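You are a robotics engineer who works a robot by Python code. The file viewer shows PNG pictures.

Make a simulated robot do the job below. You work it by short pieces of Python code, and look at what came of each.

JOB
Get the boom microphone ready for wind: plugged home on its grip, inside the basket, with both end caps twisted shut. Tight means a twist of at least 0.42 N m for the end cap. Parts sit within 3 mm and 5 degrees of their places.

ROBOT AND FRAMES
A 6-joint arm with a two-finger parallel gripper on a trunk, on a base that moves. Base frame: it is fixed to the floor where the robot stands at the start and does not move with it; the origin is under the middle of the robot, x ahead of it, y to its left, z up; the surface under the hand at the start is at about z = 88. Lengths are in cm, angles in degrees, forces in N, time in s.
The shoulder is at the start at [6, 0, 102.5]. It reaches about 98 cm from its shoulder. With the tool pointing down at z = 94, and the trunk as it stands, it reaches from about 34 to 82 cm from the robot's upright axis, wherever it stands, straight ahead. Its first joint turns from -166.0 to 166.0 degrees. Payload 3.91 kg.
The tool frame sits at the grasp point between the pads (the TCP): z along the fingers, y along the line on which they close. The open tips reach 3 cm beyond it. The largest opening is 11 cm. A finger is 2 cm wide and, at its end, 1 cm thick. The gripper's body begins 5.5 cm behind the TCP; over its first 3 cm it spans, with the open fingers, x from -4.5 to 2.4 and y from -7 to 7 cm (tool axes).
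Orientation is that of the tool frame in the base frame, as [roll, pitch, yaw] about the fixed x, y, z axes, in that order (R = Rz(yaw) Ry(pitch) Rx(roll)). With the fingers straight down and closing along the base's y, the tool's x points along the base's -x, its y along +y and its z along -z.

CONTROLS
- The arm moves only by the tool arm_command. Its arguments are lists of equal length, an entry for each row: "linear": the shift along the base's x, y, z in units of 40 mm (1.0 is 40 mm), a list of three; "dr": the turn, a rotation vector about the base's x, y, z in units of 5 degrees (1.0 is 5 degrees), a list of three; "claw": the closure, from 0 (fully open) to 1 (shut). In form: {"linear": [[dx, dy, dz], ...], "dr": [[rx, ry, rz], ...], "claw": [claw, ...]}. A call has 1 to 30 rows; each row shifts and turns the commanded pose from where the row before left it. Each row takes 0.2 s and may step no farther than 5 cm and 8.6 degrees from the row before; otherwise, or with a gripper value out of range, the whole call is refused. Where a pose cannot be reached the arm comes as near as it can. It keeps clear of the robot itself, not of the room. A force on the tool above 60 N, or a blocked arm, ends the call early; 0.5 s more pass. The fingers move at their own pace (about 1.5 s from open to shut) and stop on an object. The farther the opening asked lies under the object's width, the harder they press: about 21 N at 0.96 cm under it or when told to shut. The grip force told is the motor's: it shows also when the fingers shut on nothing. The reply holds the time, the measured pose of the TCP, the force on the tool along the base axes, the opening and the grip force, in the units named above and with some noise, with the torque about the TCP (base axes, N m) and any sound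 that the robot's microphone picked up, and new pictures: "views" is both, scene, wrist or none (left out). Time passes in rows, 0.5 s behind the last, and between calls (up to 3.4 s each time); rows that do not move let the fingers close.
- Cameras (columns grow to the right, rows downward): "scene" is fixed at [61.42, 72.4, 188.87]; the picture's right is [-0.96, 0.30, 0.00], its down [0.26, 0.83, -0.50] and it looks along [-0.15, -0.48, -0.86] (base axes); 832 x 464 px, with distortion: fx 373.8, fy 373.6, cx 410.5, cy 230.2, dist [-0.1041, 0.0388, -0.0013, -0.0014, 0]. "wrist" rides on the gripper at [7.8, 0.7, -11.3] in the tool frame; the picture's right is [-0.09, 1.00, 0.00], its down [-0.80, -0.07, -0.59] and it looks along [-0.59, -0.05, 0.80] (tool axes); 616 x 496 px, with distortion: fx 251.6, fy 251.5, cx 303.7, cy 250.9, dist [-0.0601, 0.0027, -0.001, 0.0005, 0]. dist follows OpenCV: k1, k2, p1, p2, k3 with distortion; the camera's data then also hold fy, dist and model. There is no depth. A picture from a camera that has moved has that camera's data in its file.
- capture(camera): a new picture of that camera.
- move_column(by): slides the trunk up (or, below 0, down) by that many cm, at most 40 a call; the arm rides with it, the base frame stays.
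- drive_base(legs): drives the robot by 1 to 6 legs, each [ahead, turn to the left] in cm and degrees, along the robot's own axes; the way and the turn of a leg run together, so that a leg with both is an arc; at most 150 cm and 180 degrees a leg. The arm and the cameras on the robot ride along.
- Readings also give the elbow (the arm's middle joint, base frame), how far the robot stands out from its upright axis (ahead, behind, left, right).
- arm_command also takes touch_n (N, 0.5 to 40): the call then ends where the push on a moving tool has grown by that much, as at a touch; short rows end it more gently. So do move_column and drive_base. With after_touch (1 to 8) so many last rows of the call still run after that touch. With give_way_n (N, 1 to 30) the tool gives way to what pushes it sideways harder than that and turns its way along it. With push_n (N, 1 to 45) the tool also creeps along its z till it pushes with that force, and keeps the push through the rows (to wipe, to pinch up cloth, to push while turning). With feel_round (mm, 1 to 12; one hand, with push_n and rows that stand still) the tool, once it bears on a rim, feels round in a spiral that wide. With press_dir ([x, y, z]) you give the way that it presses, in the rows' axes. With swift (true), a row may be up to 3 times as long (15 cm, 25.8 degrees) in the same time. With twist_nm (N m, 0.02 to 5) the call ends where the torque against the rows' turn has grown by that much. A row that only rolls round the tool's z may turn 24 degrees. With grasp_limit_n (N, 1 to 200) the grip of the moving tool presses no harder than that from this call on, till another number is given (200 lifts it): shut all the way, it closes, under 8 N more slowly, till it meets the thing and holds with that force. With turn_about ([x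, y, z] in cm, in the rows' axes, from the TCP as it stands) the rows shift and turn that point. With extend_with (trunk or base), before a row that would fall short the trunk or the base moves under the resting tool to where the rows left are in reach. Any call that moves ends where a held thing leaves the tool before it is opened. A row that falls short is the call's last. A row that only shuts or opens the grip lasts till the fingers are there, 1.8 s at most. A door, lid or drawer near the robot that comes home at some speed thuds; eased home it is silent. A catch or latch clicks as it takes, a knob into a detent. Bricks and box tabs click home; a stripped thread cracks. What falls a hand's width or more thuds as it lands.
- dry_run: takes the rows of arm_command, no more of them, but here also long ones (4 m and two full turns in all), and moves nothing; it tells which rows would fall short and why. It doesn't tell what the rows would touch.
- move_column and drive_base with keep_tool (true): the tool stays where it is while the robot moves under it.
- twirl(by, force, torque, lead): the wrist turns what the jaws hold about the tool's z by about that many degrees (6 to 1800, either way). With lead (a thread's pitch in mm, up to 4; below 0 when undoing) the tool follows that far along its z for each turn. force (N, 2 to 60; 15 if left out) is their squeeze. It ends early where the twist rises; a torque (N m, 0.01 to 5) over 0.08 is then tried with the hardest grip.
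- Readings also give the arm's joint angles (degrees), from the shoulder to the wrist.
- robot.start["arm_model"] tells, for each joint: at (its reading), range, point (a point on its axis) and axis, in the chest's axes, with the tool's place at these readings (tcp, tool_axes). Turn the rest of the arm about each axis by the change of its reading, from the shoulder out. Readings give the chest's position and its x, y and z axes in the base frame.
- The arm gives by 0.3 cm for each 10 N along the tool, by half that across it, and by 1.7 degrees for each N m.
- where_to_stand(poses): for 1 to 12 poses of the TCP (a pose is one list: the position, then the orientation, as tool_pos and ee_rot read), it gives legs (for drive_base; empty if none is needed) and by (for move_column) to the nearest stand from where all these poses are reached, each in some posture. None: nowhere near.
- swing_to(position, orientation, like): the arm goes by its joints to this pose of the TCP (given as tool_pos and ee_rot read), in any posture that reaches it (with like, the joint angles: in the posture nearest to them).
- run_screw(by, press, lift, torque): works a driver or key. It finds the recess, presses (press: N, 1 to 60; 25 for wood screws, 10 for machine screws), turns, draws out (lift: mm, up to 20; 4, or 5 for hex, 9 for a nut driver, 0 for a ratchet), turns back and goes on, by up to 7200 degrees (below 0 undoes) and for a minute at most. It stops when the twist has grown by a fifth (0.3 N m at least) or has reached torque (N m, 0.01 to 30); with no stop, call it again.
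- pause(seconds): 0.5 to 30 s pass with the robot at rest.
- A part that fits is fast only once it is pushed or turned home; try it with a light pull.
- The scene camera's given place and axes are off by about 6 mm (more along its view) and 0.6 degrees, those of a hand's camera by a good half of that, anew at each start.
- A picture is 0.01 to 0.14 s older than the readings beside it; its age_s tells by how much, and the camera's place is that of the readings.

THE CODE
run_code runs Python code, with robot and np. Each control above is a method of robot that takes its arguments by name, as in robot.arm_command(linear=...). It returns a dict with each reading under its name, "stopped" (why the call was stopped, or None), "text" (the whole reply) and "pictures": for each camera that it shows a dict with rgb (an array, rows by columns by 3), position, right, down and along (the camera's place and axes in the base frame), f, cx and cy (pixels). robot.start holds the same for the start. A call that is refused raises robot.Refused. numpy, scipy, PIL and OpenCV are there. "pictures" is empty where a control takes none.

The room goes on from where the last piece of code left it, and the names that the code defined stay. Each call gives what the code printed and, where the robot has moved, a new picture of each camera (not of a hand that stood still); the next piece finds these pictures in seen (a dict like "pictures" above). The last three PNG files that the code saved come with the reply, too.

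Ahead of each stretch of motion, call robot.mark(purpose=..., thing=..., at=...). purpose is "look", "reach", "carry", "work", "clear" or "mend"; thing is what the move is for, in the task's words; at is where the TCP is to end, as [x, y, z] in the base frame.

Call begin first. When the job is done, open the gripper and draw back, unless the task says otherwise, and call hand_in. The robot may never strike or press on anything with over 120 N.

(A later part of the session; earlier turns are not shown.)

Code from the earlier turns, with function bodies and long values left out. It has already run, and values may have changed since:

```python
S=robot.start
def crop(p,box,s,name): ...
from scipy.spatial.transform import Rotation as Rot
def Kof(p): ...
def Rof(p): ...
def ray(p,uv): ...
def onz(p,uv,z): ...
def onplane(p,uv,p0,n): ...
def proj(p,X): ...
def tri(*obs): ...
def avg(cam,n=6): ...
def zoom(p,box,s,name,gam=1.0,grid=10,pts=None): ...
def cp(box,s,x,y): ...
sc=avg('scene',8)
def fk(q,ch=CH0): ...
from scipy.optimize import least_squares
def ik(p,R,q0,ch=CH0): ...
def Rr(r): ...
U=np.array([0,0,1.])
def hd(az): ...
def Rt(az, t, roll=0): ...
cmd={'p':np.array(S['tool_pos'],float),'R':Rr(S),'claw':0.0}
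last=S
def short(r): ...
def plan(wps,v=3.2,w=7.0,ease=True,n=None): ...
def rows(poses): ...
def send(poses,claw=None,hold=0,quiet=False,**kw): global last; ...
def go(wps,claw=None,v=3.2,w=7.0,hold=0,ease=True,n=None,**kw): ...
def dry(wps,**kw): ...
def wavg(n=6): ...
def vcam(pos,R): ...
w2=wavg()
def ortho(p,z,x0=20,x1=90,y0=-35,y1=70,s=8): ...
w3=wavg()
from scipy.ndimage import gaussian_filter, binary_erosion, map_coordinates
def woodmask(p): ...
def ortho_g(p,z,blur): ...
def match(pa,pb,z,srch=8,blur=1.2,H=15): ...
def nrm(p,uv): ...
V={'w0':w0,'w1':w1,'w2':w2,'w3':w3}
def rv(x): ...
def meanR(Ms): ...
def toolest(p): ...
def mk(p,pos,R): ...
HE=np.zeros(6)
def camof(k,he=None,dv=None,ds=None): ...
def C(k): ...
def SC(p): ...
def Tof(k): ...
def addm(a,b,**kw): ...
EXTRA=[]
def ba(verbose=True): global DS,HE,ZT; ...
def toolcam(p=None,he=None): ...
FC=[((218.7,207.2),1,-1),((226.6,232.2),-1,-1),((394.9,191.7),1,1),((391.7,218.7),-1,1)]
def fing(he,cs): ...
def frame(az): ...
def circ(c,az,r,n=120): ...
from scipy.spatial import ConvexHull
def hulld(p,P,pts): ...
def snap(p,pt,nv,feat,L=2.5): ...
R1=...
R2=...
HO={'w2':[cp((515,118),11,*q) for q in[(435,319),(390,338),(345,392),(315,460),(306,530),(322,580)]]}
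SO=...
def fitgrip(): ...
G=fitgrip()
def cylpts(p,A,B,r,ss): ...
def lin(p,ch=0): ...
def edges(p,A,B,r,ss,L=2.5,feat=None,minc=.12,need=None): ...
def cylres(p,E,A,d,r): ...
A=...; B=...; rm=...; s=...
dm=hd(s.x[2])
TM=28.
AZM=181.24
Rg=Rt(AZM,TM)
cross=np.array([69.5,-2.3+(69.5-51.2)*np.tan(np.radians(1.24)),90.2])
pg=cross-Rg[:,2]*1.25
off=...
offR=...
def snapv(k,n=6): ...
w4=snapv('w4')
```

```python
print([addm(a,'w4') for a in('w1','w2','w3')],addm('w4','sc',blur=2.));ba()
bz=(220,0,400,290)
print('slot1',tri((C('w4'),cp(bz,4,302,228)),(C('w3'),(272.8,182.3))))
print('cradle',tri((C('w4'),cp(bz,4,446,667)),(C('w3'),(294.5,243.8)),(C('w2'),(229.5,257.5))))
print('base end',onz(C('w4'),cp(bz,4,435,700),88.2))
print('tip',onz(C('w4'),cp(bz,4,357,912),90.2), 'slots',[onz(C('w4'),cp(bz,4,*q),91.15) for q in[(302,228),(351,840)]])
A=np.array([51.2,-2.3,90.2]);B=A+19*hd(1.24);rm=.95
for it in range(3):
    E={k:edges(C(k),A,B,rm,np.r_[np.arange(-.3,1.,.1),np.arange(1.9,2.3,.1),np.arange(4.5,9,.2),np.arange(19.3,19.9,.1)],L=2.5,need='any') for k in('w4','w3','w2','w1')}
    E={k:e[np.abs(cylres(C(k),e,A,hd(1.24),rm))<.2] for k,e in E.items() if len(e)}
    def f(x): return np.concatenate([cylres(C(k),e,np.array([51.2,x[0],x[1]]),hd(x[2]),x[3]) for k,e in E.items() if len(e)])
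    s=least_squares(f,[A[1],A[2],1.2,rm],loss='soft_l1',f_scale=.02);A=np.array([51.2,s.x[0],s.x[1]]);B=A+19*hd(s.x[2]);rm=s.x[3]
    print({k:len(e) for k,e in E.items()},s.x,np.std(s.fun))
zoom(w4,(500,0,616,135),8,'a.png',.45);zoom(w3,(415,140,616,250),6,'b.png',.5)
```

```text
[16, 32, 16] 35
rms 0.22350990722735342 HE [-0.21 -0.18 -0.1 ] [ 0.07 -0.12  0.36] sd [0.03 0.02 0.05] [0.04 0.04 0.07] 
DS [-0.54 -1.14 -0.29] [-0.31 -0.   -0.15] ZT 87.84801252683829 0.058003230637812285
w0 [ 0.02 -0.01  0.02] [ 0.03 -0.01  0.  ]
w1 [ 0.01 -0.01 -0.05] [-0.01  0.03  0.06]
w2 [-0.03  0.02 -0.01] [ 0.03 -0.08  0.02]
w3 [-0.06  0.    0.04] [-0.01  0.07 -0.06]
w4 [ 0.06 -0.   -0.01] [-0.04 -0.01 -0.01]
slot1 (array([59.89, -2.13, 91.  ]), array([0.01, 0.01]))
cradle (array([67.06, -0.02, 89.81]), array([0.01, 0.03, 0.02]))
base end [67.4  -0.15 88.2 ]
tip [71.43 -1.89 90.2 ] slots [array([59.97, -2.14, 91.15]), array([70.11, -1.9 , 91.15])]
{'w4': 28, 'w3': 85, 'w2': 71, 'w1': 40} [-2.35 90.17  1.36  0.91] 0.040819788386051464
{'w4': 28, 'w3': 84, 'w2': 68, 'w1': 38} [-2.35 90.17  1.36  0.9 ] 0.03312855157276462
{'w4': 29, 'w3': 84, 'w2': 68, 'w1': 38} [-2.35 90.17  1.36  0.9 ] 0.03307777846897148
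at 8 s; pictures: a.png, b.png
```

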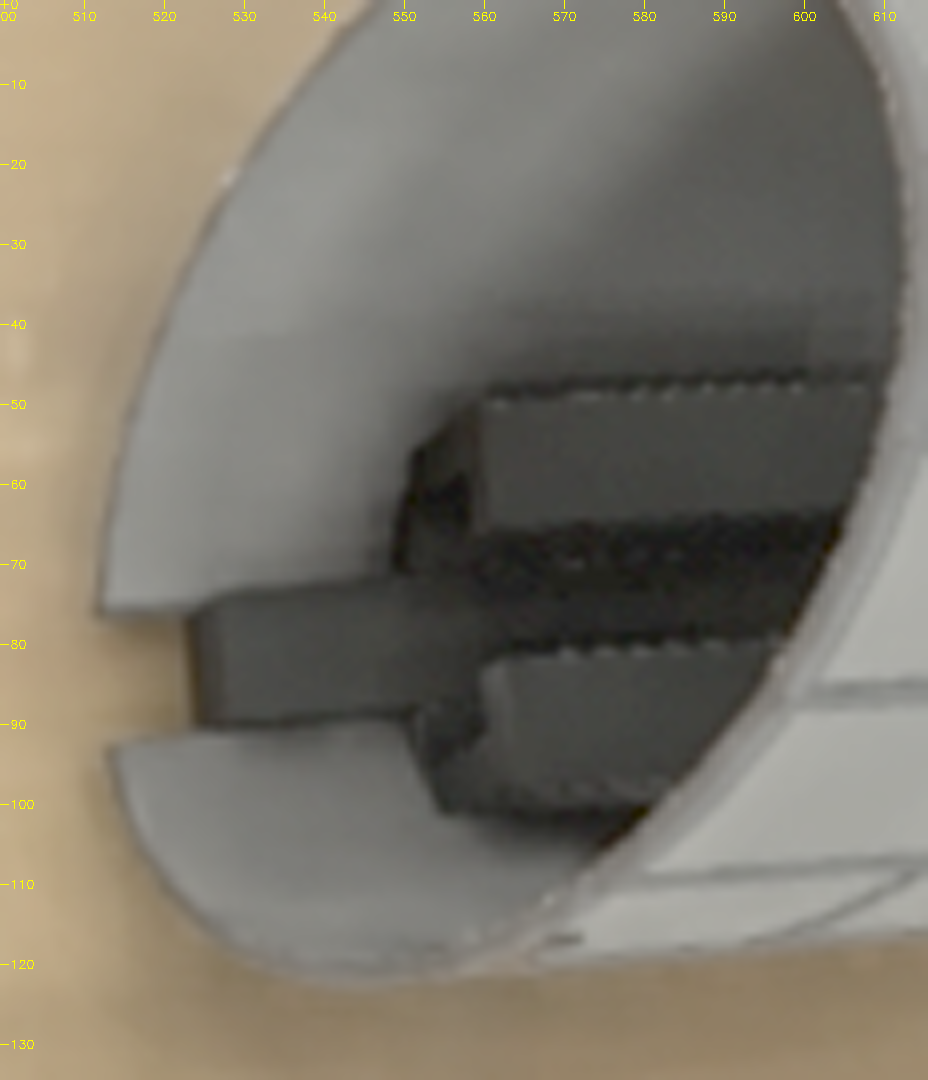

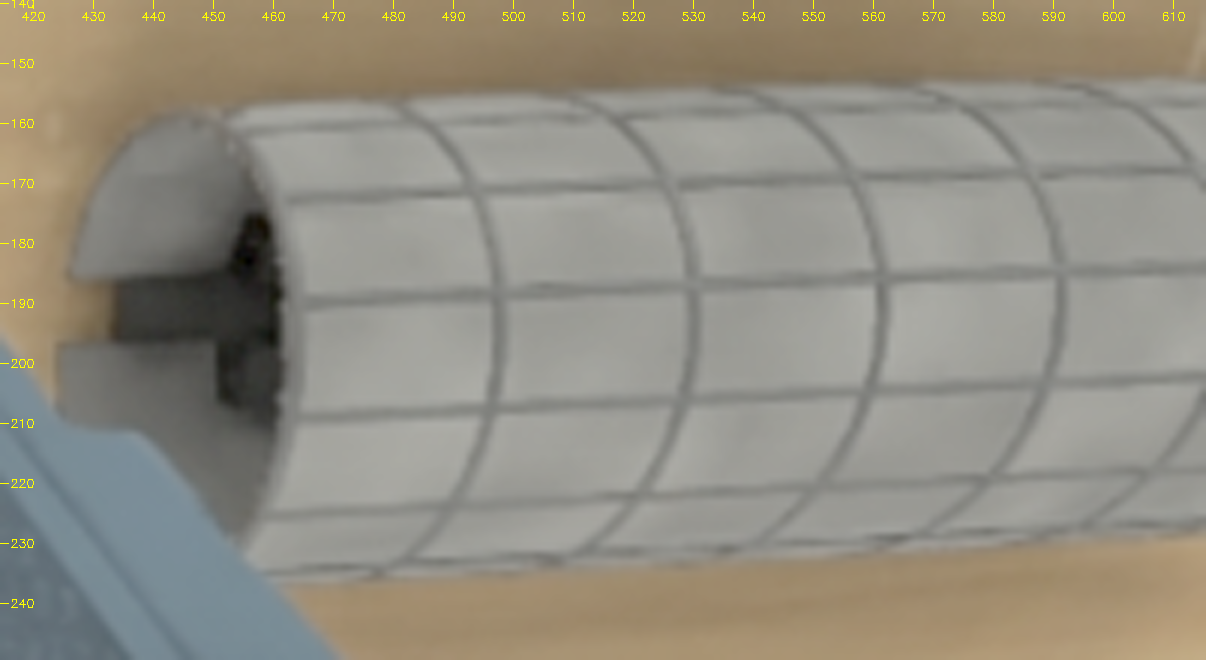

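```python
AZM=181.36;Rg=Rt(AZM,TM);MA=np.array([51.2,-2.35,90.15]);MD=hd(1.36)
cross=MA+MD*(69.5-51.2);pg=cross-Rg[:,2]*1.3
cmd['p']=cmd['p']+np.array([-.02,-.02,0])
robot.mark(purpose='reach',thing='microphone',at=pg.tolist())
P=plan([(pg,Rg)],v=1.6)
r=send(P+[P[-1]]*2,claw=[.6]*len(P)+[1,1])
w5=snapv('w5');print(cmd['p'],Tof('w5')[0]);zoom(w5,(220,0,400,290),4,'a.png',.6)
```

```text
stopped: None | t=10.8 tool_pos=[70.14, -1.85, 91.42] ee_rot=[179.9, -28.0, -178.5] wrist_force=[0.2, 0.0, -0.1] moment=[0.02, -0.02, -0.02] finger_gap=1.85 gripper_force=20.9 joint angles=[1.3, 62.9, 0.0, 45.3, -1.2, 99.8, -2.7] chest position=[0.07, 0.12, 102.53]
   > mean force: [-0.09, -0.2, -0.05]
   > joints allow a turn about the tool's z of: [170.0, -170.0]
[70.1 -1.9 91.3] [70.09 -1.82 91.37]
at 11 s; pictures: scene, wrist, a.png
```

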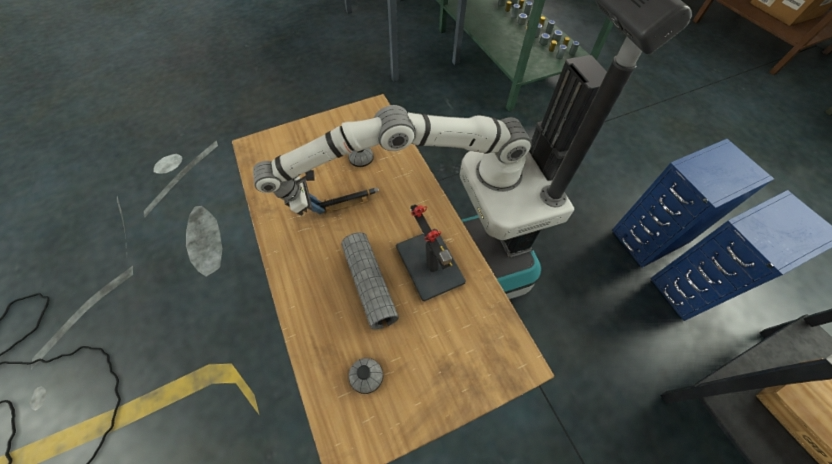

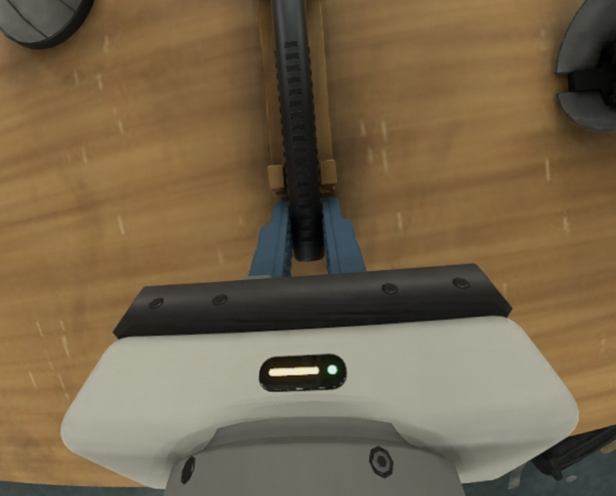

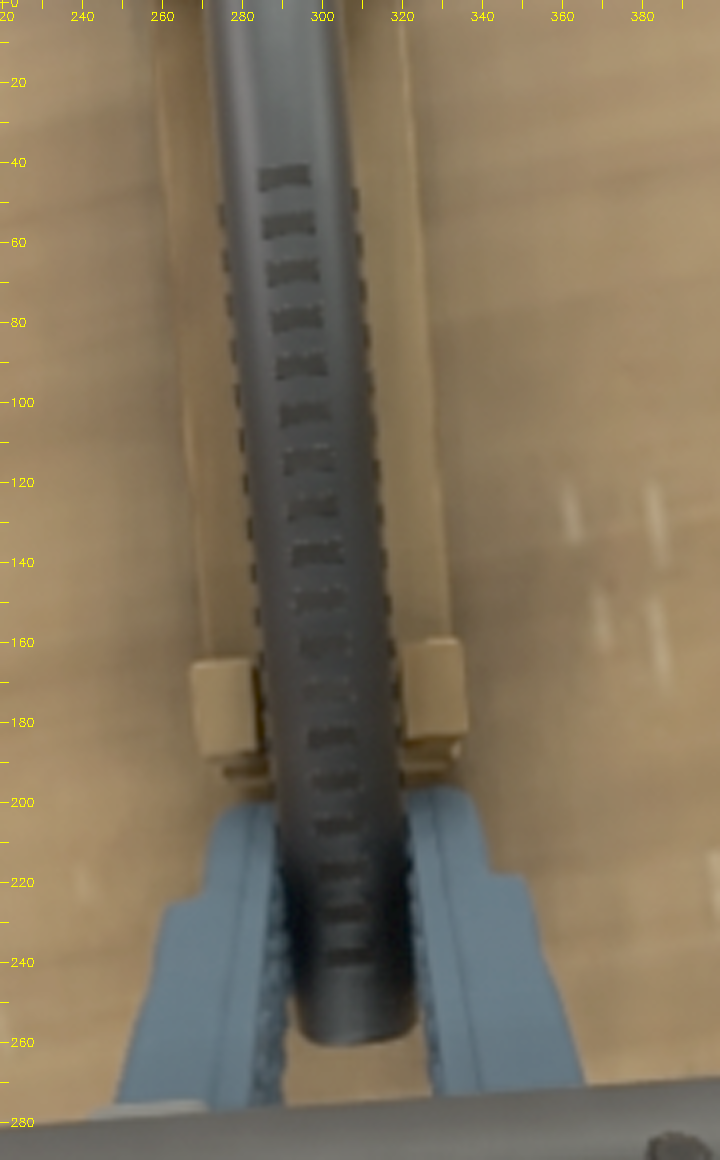

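```python
robot.mark(purpose='carry',thing='microphone',at=[45.3,-4.2,106.5])
r=go([(pg+np.array([-.6,0,5]),Rg)],v=1.6)
w6=snapv('w6');print(cmd['p'],Tof('w6')[0]);zoom(w6,(220,0,400,290),4,'a.png',.6)
def slotprof(p):
    vs=np.arange(30,250,.25);us=290.5+(vs-44)*(306.3-290.5)/(238.5-44)
    g=p['rgb'].astype(float).mean(2)
    return vs,np.mean([map_coordinates(g,[vs,us+d],order=3) for d in(-3,-1.5,0,1.5,3)],0)
def slots(p):
    vs,g=slotprof(p);h=gaussian_filter(g,7)-gaussian_filter(g,24);out=[]
    for i in range(8,len(h)-8):
        if h[i]==h[i-8:i+9].min() and h[i]<-.4: out.append(vs[i]+.25*.5*(h[i-1]-h[i+1])/(h[i-1]+h[i+1]-2*h[i]))
    return np.array(out)
print(slots(w5));print(slots(w6))
```

```text
stopped: None | t=12.4 tool_pos=[69.46, -1.87, 96.22] ee_rot=[179.9, -27.7, -178.4] wrist_force=[-0.1, -1.0, -1.9] moment=[-0.04, -0.15, 0.01] finger_gap=1.85 gripper_force=20.5 joint angles=[1.3, 59.1, 0.0, 45.1, -1.2, 103.5, -2.8] chest position=[0.09, 0.12, 102.53]
   > joints allow a turn about the tool's z of: [170.0, -170.0]
[69.5 -1.9 96.3] [69.56 -1.8  96.22]
[ 43.58  55.66  67.67  79.45  91.14 103.05 114.63 126.83 138.22 149.89 161.41 183.86 195.03 206.09 217.13 227.88 238.7 ]
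[ 44.06  55.9   67.83  79.59  91.33 103.05 115.29 126.9  138.16 149.9  161.42 183.69 195.28 205.9  217.02 227.8  238.6 ]
at 12 s; pictures: scene, wrist, a.png
```

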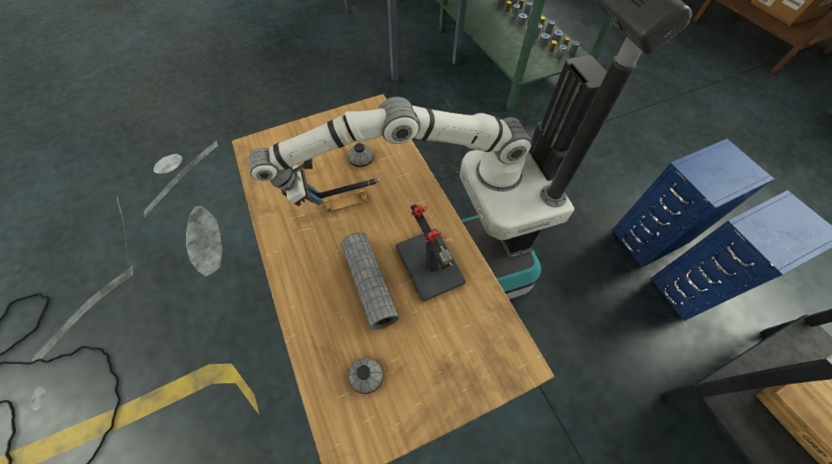

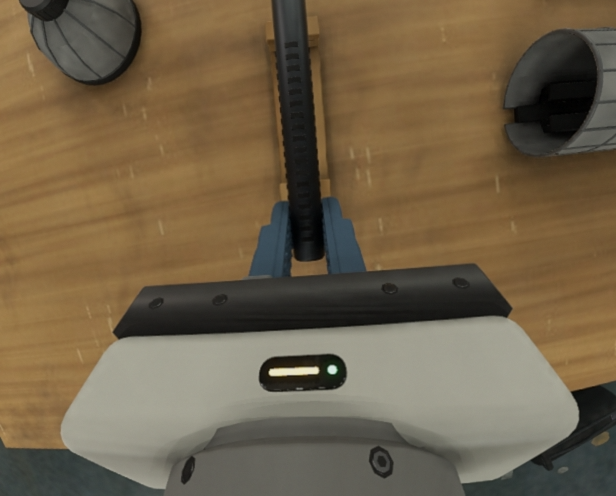

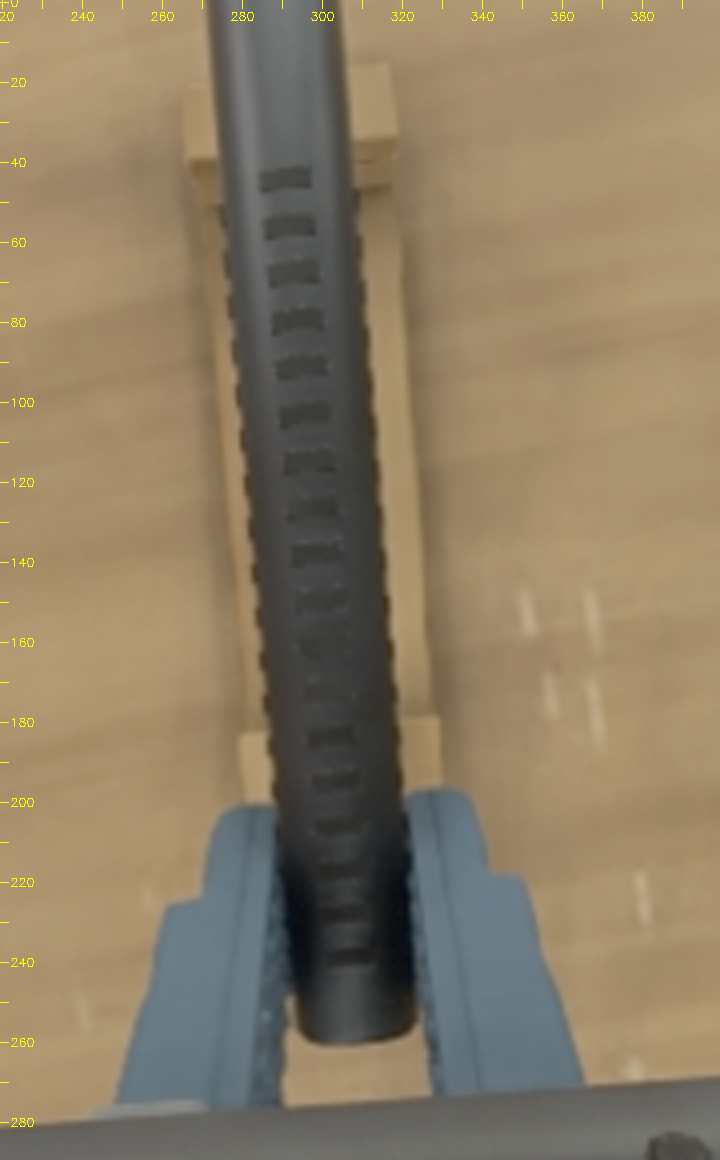

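```python
print([addm(a,'w5') for a in('w3','w4')],[addm(a,'w6') for a in('w2','w3','w4','w5')],addm('w6','sc',blur=2.));ba()
G=fitgrip()
s5=slots(w5);s4v=[cp(bz,4,302,228),cp(bz,4,351,840)]
def slotuv(v): return (290.5+(v-44)*(306.3-290.5)/(238.5-44),v)
print(tri((C('w5'),slotuv(s5[0])),(C('w4'),s4v[0]),(C('w3'),(272.8,182.3))),tri((C('w5'),slotuv(s5[-1])),(C('w4'),s4v[1])))
P5=np.array([onz(C('w5'),slotuv(v),91.08) for v in s5]);print(np.diff(P5[:,0]),P5[[0,-1]])
t5,R5=Tof('w5')
Ah=R5.T@(MA+MD*(69.5-51.2)-t5);Dh=R5.T@(-MD);print('in hand',Ah,Dh)
def micfit(p,Ah,Dh):
    c=toolcam(p);out=[]
    for it in range(2):
        E=edges(c,Ah,Ah+Dh*20,.95,np.arange(2.4,13.5,.1),need='any',minc=.15)
        def f(x):
            D=Dh+np.array([0,x[1],0]);return cylres(c,E,Ah+[0,x[0],0],D/np.linalg.norm(D),x[2])
        s=least_squares(f,[0,0,.95],loss='soft_l1',f_scale=.02);Ah=Ah+[0,s.x[0],0];Dh=Dh+[0,s.x[1],0];Dh/=np.linalg.norm(Dh)
    print(len(E),Ah,np.degrees(Dh[1]),s.x[2],np.std(s.fun));return Ah,Dh
micfit(w5,Ah,Dh);Ah,Dh=micfit(w6,Ah,Dh)
s6=avg('scene',8)
t6,R6=Tof('w6');Dh6=rv(np.array([0,np.radians(-.22),0]))@Dh;print(R6@Dh,R6@Dh6)
zoom(s6,(310,165,390,210),14,'a.png',.7,pts=proj(SC(s6),[t6+R6@(Ah+Dh6*q) for q in(0,5,10,15,19,20.2)]))
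zoom(sc,(310,175,390,220),14,'b.png',.7,pts=proj(SC(sc),[MA+MD*(69.5-51.2-q) for q in(-1.8,0,5,10,15,19,20.2)]))
```

```text
[10, 25] [34, 23, 34, 22] 33
rms 0.21751225000117683 HE [-0.21 -0.18 -0.11] [ 0.07 -0.11  0.35] sd [0.03 0.02 0.05] [0.03 0.04 0.06] 
DS [-0.54 -1.12 -0.29] [-0.31 -0.   -0.14] ZT 87.8319554236932 0.05160970559165968
w0 [ 0.01 -0.    0.02] [ 0.03 -0.01  0.01]
w1 [ 0.01 -0.   -0.06] [-0.01  0.03  0.07]
w2 [-0.03  0.03 -0.02] [ 0.03 -0.08  0.03]
w3 [-0.05  0.01  0.03] [-0.01  0.07 -0.06]
w4 [ 0.07  0.   -0.03] [-0.05 -0.01 -0.01]
w5 [-0.02 -0.02  0.01] [-0.  0. -0.]
w6 [ 0.01 -0.01  0.05] [-0.03  0.   -0.03]
[ 42.42  18.91 105.41  96.87   8.48  13.91   1.34   0.5    1.12   0.68] 0.36554178089893746
(array([59.89, -2.13, 91.01]), array([0.01, 0.02, 0.02])) (array([70.11, -1.9 , 90.88]), array([0., 0.]))
[0.61 0.61 0.6  0.59 0.6  0.59 0.62 0.58 0.6  0.6  1.18 0.6  0.59 0.6  0.59 0.6 ] [[59.92 -2.13 91.08]
 [70.09 -1.89 91.08]]
in hand [-0.07 -0.06  1.35] [0.88 0.   0.47]
107 [-0.07  0.07  1.35] -0.7235665889106287 0.9463417125784821 0.03011802492948793
191 [-0.07 -0.01  1.35] -0.02668667342343288 0.9398121332527696 0.021534868740853405
[-1.   -0.03 -0.01] [-1.   -0.03 -0.01]
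at 12 s; pictures: a.png, b.png
```

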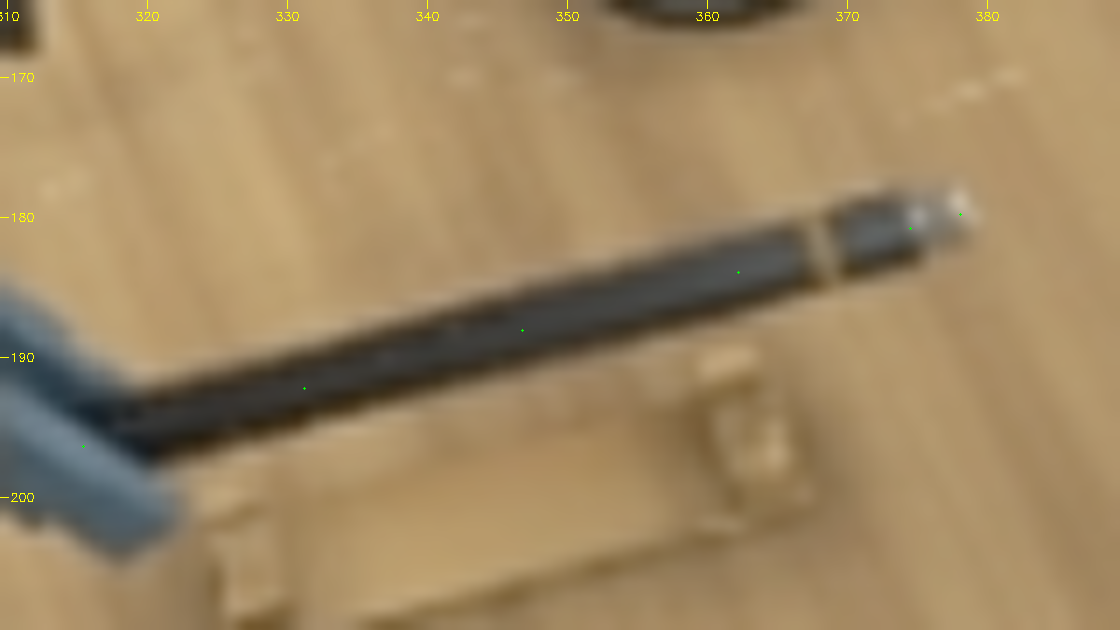

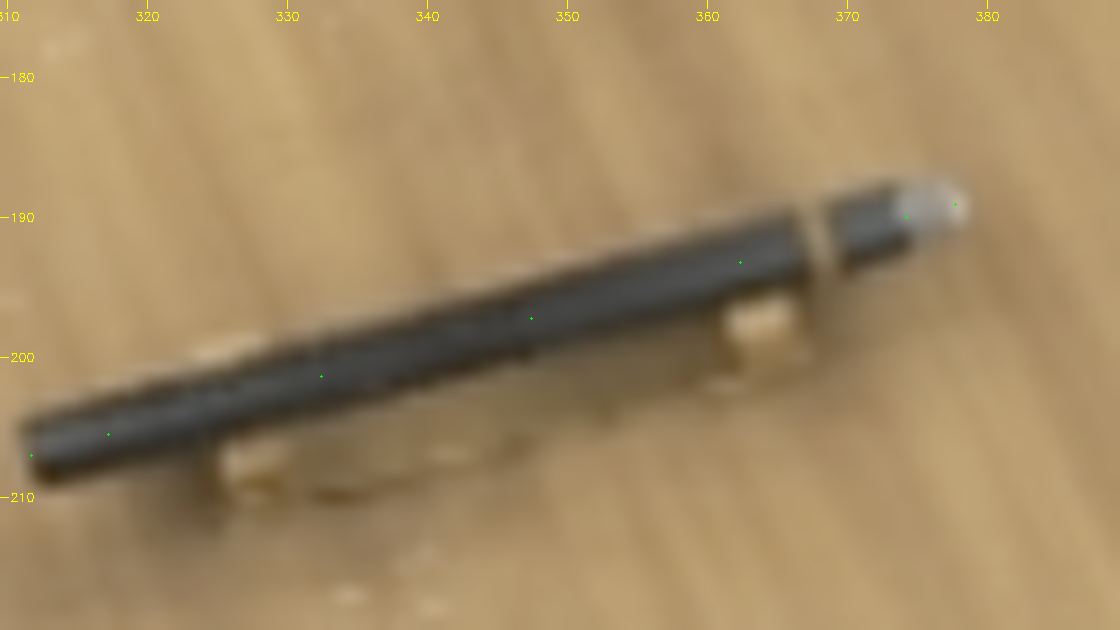

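```python
Dh=Dh6.copy();Ah=Ah+R5.T@np.array([0,0,-.04])
GC=G[:3].copy();AZ=G[3];ga,gb=frame(AZ);GF=np.array([ga,gb,U])
def rel(X): return GF@(np.array(X)-GC)
def micpose(s_,db=0,dz=0,pitch=0):
    # tool pose with the plug's end at s_ along the axis from the front ring's middle
    t=np.degrees(np.arctan2(Dh[2],Dh[0]));R=Rt(AZ-np.degrees(-Dh[1]),t+pitch)
    return GC+ga*s_+gb*db+U*dz-R@(Ah+Dh*20.2),R
def sag(p,R): return p+U*.05,rv(gb*np.radians(.25))@R
def micstate(k):
    t,R=Tof(k);d=R@Dh;print('plug end',rel(t+R@(Ah+Dh*20.2)),'held at',rel(t+R@Ah),'dir deg (right, up)',np.degrees(GF@d)[1:])
p,R=micpose(-1.7);print(p,GF@(R@Dh),GF@(sag(p,R)[1]@Dh)*57.3)
p,R=sag(p,R)
W=[((64,-2.8,102.5),Rt(163,TM)),((54,-4.2,106),Rt(126,TM)),(p,R)]
P=plan(W,v=2.6,w=5.0);print(len(P));print(np.array([rel(a+B@(Ah+Dh*20.2)) for a,B in P]))
```

```text
[ 45.12  -3.41 106.68] [ 1. -0.  0.] [57.3  -0.    0.25]
19
[[-21.36   3.27  -9.77]
 [-20.21   2.42  -8.39]
 [-18.53   1.3   -6.49]
 [-16.87   0.36  -4.97]
 [-15.26  -0.38  -4.02]
 [-13.73  -0.94  -3.31]
 [-12.31  -1.32  -2.69]
 [-10.97  -1.54  -2.15]
 [ -9.72  -1.64  -1.7 ]
 [ -8.53  -1.64  -1.32]
 [ -7.41  -1.55  -1.02]
 [ -6.33  -1.42  -0.78]
 [ -5.31  -1.25  -0.57]
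 [ -4.39  -1.03  -0.36]
 [ -3.56  -0.79  -0.18]
 [ -2.84  -0.53  -0.03]
 [ -2.21  -0.26   0.08]
 [ -1.85  -0.09   0.13]
 [ -1.69  -0.     0.14]]
at 12 s; pictures: none, as the robot has not moved
```

```python
robot.mark(purpose='carry',thing='microphone',at=p.tolist())
r=send(P,hold=0)
w7=snapv('w7');print(slots(w7));print([addm(a,'w7') for a in('w1','w2','w3')],addm('w7','sc',blur=2.));ba(False)
print(cmd['p'],Tof('w7')[0],np.degrees(Rot.from_matrix(Tof('w7')[1]@cmd['R'].T).as_rotvec()));micfit(w7,Ah,Dh);micstate('w7')
s7=avg('scene',8);t,R=Tof('w7')
zoom(s7,(385,140,445,230),11,'a.png',.7,pts=proj(SC(s7),[t+R@(Ah+Dh*q) for q in(0,5,10,15,19,20.2)]+[GC]))
```

```text
stopped: None | t=16.6 tool_pos=[45.2, -3.28, 106.62] ee_rot=[179.8, -28.2, 97.1] wrist_force=[0.1, 0.7, -2.1] moment=[-0.15, -0.02, 0.0] finger_gap=1.85 gripper_force=20.8 joint angles=[17.8, 7.9, 0.0, 114.9, 26.9, 71.9, 53.3] chest position=[0.05, 0.13, 102.53]
   > joints allow a turn about the tool's z of: [120.0, -220.0]
[ 45.23  57.28  68.62  79.99  91.74 103.43 115.04 126.65 138.1  149.93 161.06 172.27 183.6  194.72 205.91 216.86 227.42 237.83]
[18, 18, 12] 34
[ 45.12  -3.41 106.73] [ 45.27  -3.26 106.7 ] [-0.26 -0.15  0.19]
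144 [-0.09 -0.    1.39] 0.01184562472128033 0.9511852988524074 0.017371462446731083
plug end [-1.57  0.1   0.02] held at [-21.77   0.17   0.02] dir deg (right, up) [-0.19 -0.02]
at 17 s; pictures: scene, wrist, a.png
```

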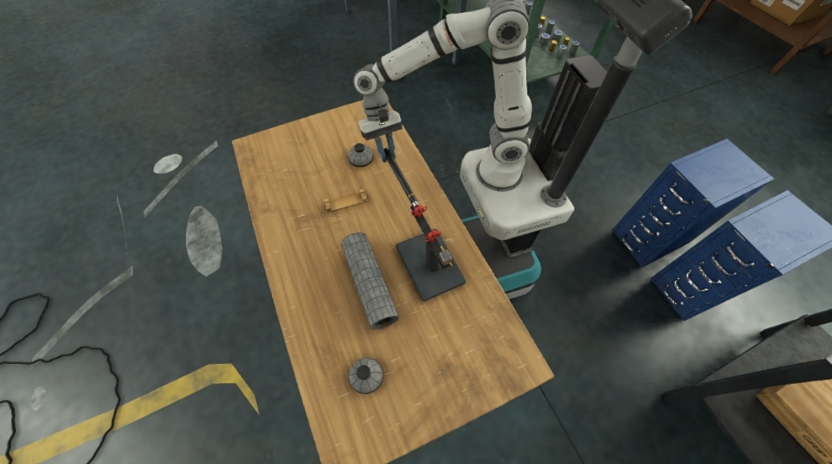

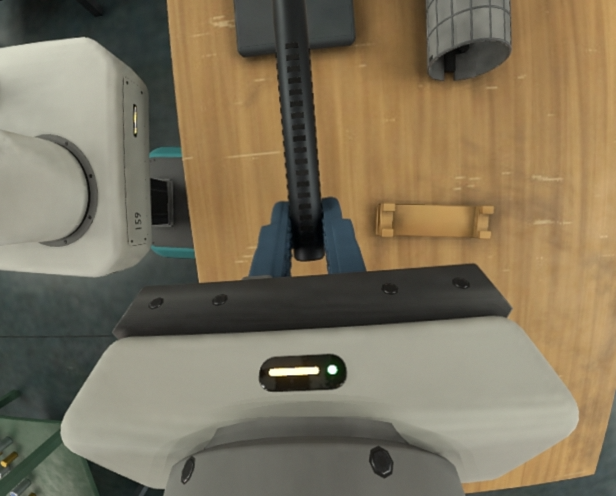

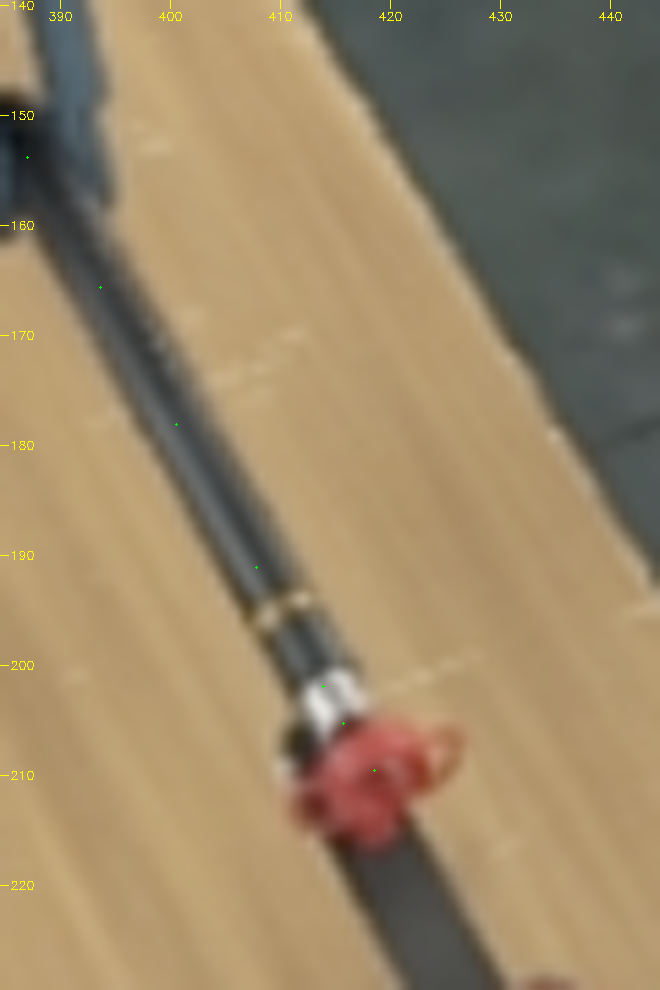

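```python
Ah0=R5.T@(MA+MD*(69.5-51.2)-U*.04-t5);Ah0[1]=0;Dh0=R5.T@(-MD);Dh0[1]=0;Nh0=np.array([Dh0[2],0,-Dh0[0]])
vs5,g5=slotprof(w5)
def hp(g): return gaussian_filter(g,3)-gaussian_filter(g,24)
def droop(p,ref=w5,free=False):
    ss=np.r_[np.arange(-.9,2.6,.02),np.arange(4.5,10.0,.02)];c=toolcam()
    def prof(q,th,sh,dn):
        Q=rv([0,-np.radians(th),0]);g=q['rgb'].astype(float).mean(2);out=[]
        sa=np.arange(-1.6,11,.02)
        for y in(-.2,-.1,0,.1,.2):
            X=Ah0+((sa[:,None]+sh)*Dh0+Nh0*(.95+dn)+[0,y,0])@Q.T;uv=proj(c,X);out.append(map_coordinates(g,[uv[:,1],uv[:,0]],order=1))
        h=np.mean(out,0);h=gaussian_filter(h,1.5)-gaussian_filter(h,15);h/=np.sqrt(gaussian_filter(h*h,30))+.5
        return np.interp(ss,sa,h)
    h0=prof(ref,0,0,0)
    s=least_squares(lambda x:np.r_[prof(p,x[0],x[1],x[2])-h0,x[1]*(3 if free else 30),x[2]*(3 if free else 30)],[.4,.001,.001],diff_step=None,x_scale=[1,.05,.05],jac='3-point')
    return s.x,np.std(s.fun)
for p_ in(w6,w7,wavg(4)): print(droop(p_),droop(p_,free=True))
print(robot.capture(camera='wrist'))
```

```text
(array([ 0.2, -0. , -0. ]), np.float64(0.1318228899287524)) (array([ 0.17,  0.  , -0.01]), np.float64(0.13172129023179377))
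(array([0.93, 0.01, 0.01]), np.float64(0.401530888065841)) (array([1.1 , 0.  , 0.04]), np.float64(0.4007836668558499))
(array([0.93, 0.01, 0.01]), np.float64(0.40980662362948117)) (array([1.11, 0.  , 0.04]), np.float64(0.4091113838284592))
{'stopped': None, 'text': 'taken', 'taken': '', 'pictures': {'wrist': {'position': array([ 45.75,  -1.63, 120.26]), 'right': array([ 1.  ,  0.04, -0.04]), 'down': array([ 0.05, -0.99,  0.15]), 'along': array([-0.03, -0.15, -0.99]), 'f': 251.6, 'cx': 303.7, 'cy': 250.9, 'fy': 251.5, 'dist': array([-0.06,  0.  , -0.  ,  0.  ,  0.  ]), 'model': 'radial', 'age_s': 0.039, 'rgb': array([[[ 27,  32,  32],
        [ 35,  39,  38],
        [ 48,  55,  53],
        ...,
        [184, 149,  94],
        [185, 149,  95],
        [182, 145,  91]],

       [[ 60,  67,  65],
        [ 63,  70,  68],
        [ 63,  70,  68],
        ...,
        [184, 149,  94],
        [184, 147,  93],
        [184, 146,  92]],

       [[ 64,  73,  70],
        [ 65,  73,  70],
        [ 63,  71,  68],
        ...,
        [183, 147,  92],
        [184, 147,  93],
        [183, 146,  92]],

       ...,

       [[ 54,  71,  56],
        [ 51,  69,  54],
        [ 52,  68,  55],
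        ...,
        [ 79,  89,  87],
        [ 79,  88,  87],
        [ 79,  88,  87]],

       [[ 54,  72,  57],
        [ 51,  69,  55],
        [ 52,  69,  56],
        ...,
        [ 77,  87,  85],
        [ 78,  88,  87],
        [ 78,  87,  87]],

       [[ 53,  71,  56],
        [ 53,  71,  57],
        [ 52,  69,  55],
        ...,
        [ 79,  89,  88],
        [ 79,  90,  89],
        [ 79,  89,  88]]], shape=(496, 616, 3), dtype=uint8)}}}
at 17 s; pictures: none, as the robot has not moved
```

```python
Ah=Ah0.copy();Dh=rv([0,-np.radians(1.15),0])@Dh0
t,R=Tof('w7');dP=cmd['p']-t;dR=cmd['R']@R.T
dP[:2]*=.85
def mcmd(s_,db=0,dz=0,pitch=0):
    p,R=micpose(s_,db,dz,pitch);return p+dP,dR@R
robot.mark(purpose='work',thing='microphone through the rings',at=mcmd(12.9)[0].tolist())
P=[mcmd(s_) for s_ in [-1.5,-1.1,-.6,-.1,.4,.9,1.4]+list(np.linspace(1.9,12.9,23))]
r=send(P,touch_n=4.5)
w8=snapv('w8');print(droop(w8));micstate('w8');zoom(w8,(220,0,400,290),4,'a.png',.6)
```

```text
stopped: None | t=23.0 tool_pos=[43.33, 10.87, 106.71] ee_rot=[-179.8, -29.4, 96.9] wrist_force=[-0.9, 0.0, -2.9] moment=[-0.14, -0.04, -0.06] finger_gap=1.85 gripper_force=21.1 joint angles=[-1.4, 2.9, 0.0, 121.2, 33.0, 63.3, 67.4] chest position=[0.05, 0.12, 102.53]
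   > joints allow a turn about the tool's z of: [100.0, -240.0]
(array([ 2.29, -0.  ,  0.  ]), np.float64(0.8120160947056091))
plug end [12.84 -0.06  0.18] held at [-7.36 -0.01  0.12] dir deg (right, up) [-0.14  0.15]
at 23 s; pictures: scene, wrist, a.png
```

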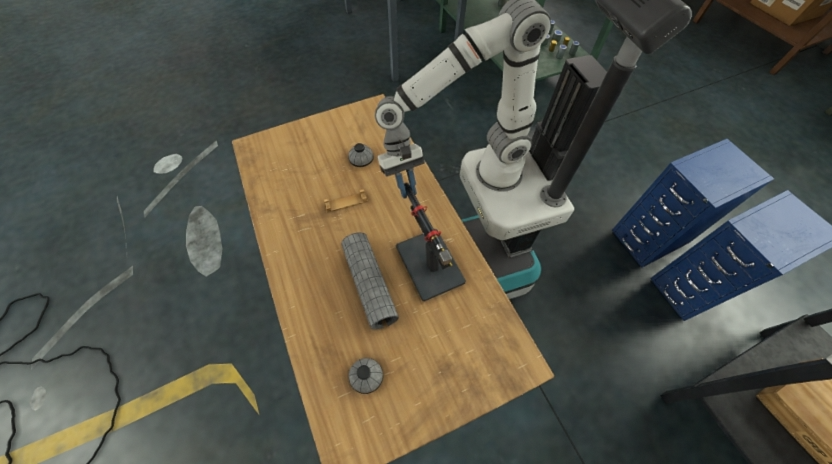

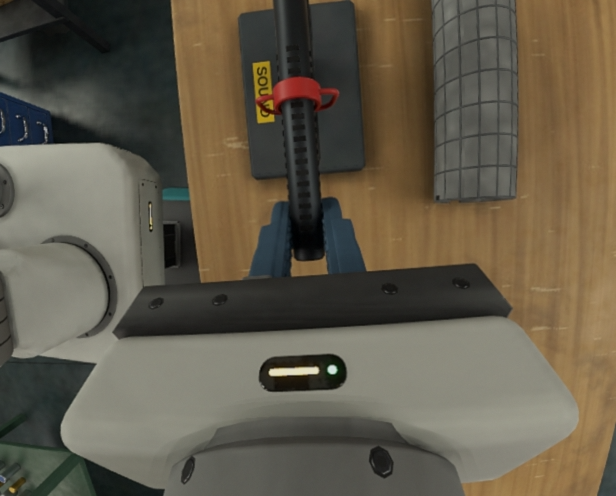

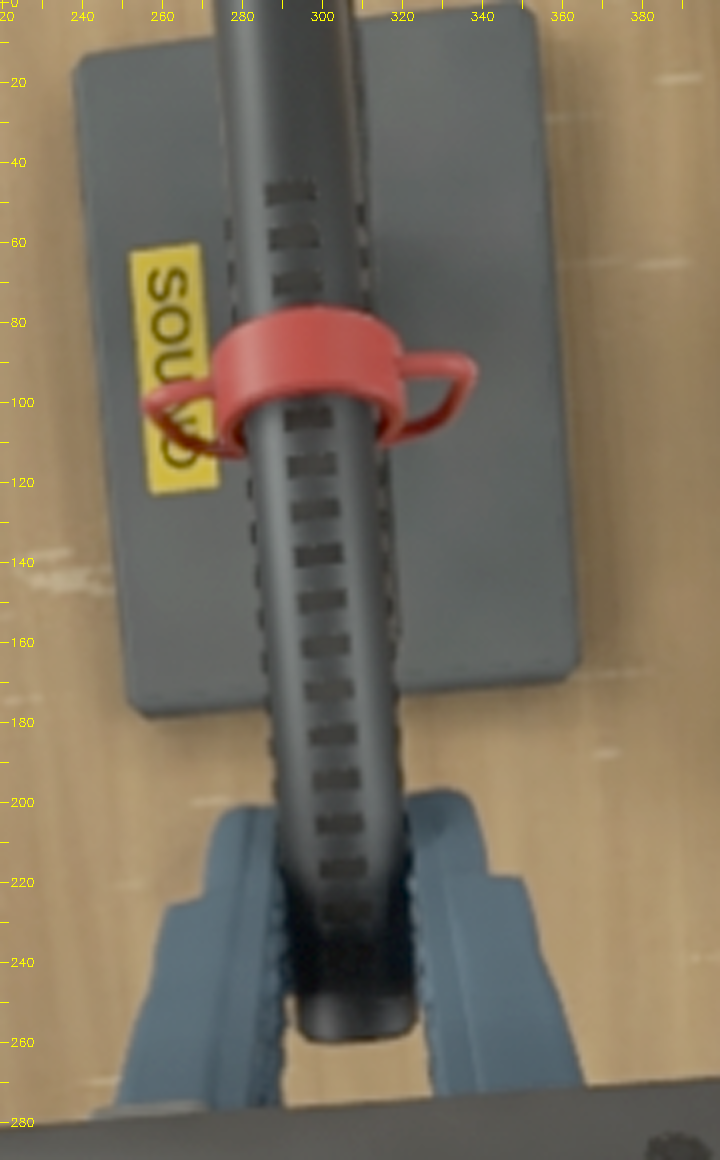

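```python
robot.mark(purpose='work',thing='microphone plug into the socket',at=mcmd(15.1)[0].tolist())
P=[mcmd(s_,dz=-.14,pitch=.0) for s_ in [13.2,13.5,13.7]+list(np.arange(13.85,15.6,.13))]
r=send(P,touch_n=7)
w9=snapv('w9');print(droop(w9,free=True));micstate('w9');print(GF@np.array(r['wrist_force']))
s9=avg('scene',8);zoom(s9,(405,195,465,280),12,'a.png',.7)
```

```text
stopped: stopped in row 17: the force on the tool changed by as much as was asked; the commanded pose now lies on the row's line, as far along as the tool got | t=26.9 tool_pos=[43.05, 13.13, 106.64] ee_rot=[-179.8, -29.5, 96.9] wrist_force=[3.1, -2.5, -2.2] moment=[0.0, -0.04, -0.05] finger_gap=1.85 gripper_force=21.0 joint angles=[-4.7, 2.7, 0.0, 121.7, 34.0, 61.5, 69.7] chest position=[0.08, 0.12, 102.53]
   > joints allow a turn about the tool's z of: [100.0, -240.0]
   > heard: snap
   > stopped in row 17: the force on the tool changed by as much as was asked; the commanded pose now lies on the row's line, as far along as the tool got
(array([-0.51,  0.03, -0.33]), np.float64(0.6911045515822959))
plug end [15.09 -0.03  0.07] held at [-5.11 -0.02 -0.04] dir deg (right, up) [-0.03  0.31]
[-2.85  2.78 -2.2 ]
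at 27 s; pictures: scene, wrist, a.png
```

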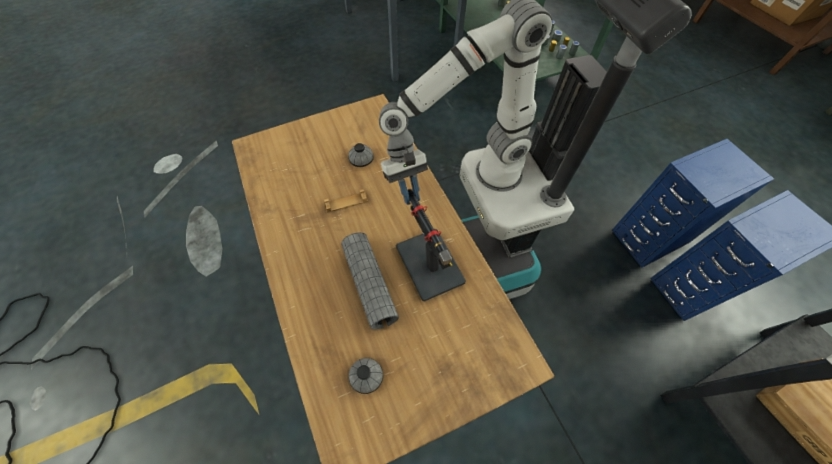

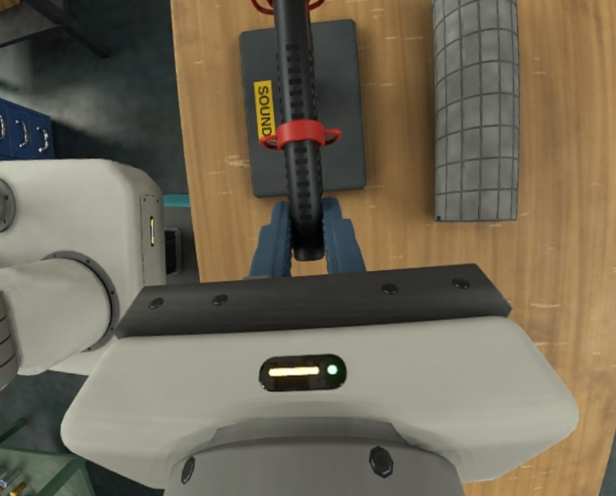

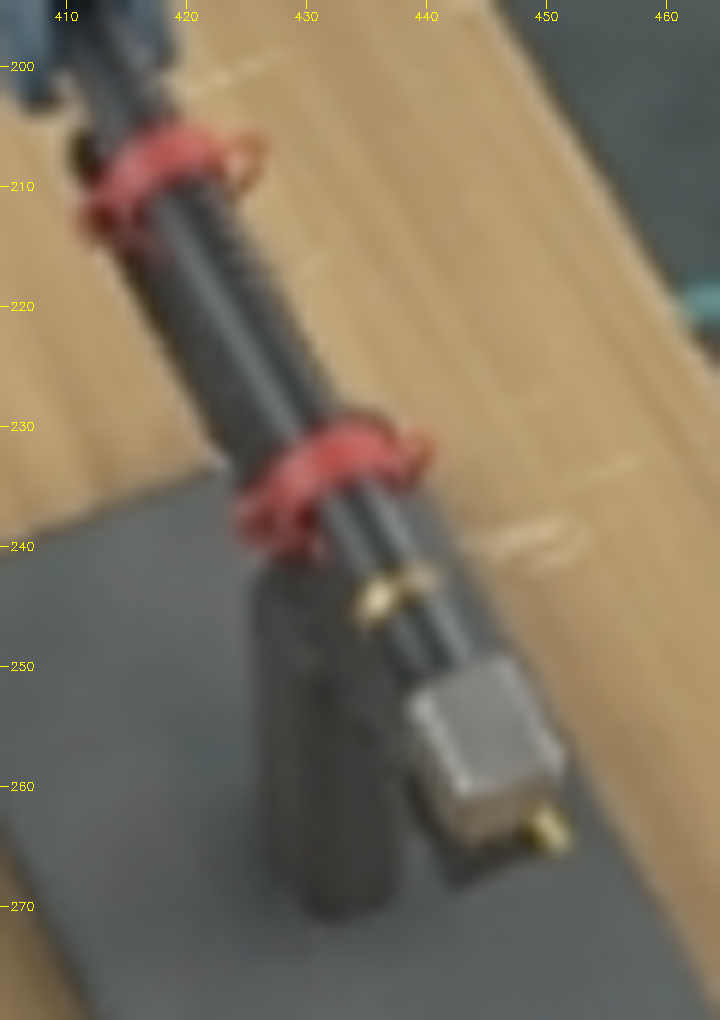

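```python
print([addm(a,'w8') for a in('w1','w2','w3','w7')],[addm(a,'w9') for a in('w1','w2','w8')],addm('w9','sc',blur=2.));ba();G=fitgrip()
zoom(w6,(495,20,616,165),8,'a.png',.4);zoom(w5,(545,0,616,140),8,'b.png',.4);zoom(w7,(415,0,525,90),10,'c.png',.5)
```

```text
[5, 2, 7, 26] [4, 1, 38] 25
rms 0.22473784345704445 HE [-0.2  -0.16 -0.12] [ 0.06 -0.11  0.37] sd [0.03 0.02 0.05] [0.03 0.03 0.05] 
DS [-0.53 -1.1  -0.25] [-0.3   0.01 -0.15] ZT 87.84299191943984 0.05020405248556785
w0 [0.   0.01 0.03] [ 0.03 -0.01  0.02]
w1 [-0.    0.   -0.05] [-0.01  0.03  0.08]
w2 [-0.04  0.04 -0.02] [ 0.03 -0.08  0.04]
w3 [-0.05  0.02  0.03] [-0.01  0.08 -0.05]
w4 [ 0.06  0.   -0.03] [-0.04 -0.01 -0.  ]
w5 [-0.03 -0.02  0.01] [-0.  0.  0.]
w6 [-0.   -0.01  0.05] [-0.03  0.01 -0.03]
w7 [ 0.03 -0.    0.05] [-0.   -0.01  0.02]
w8 [ 0.03 -0.02 -0.05] [ 0.   -0.01 -0.06]
w9 [ 0.01 -0.02 -0.03] [-0.01  0.   -0.01]
[ 42.4   18.93 105.43  96.86   8.49  13.91   1.34   0.5    1.12   0.68] 0.3658198547856644
at 27 s; pictures: a.png, b.png, c.png
```

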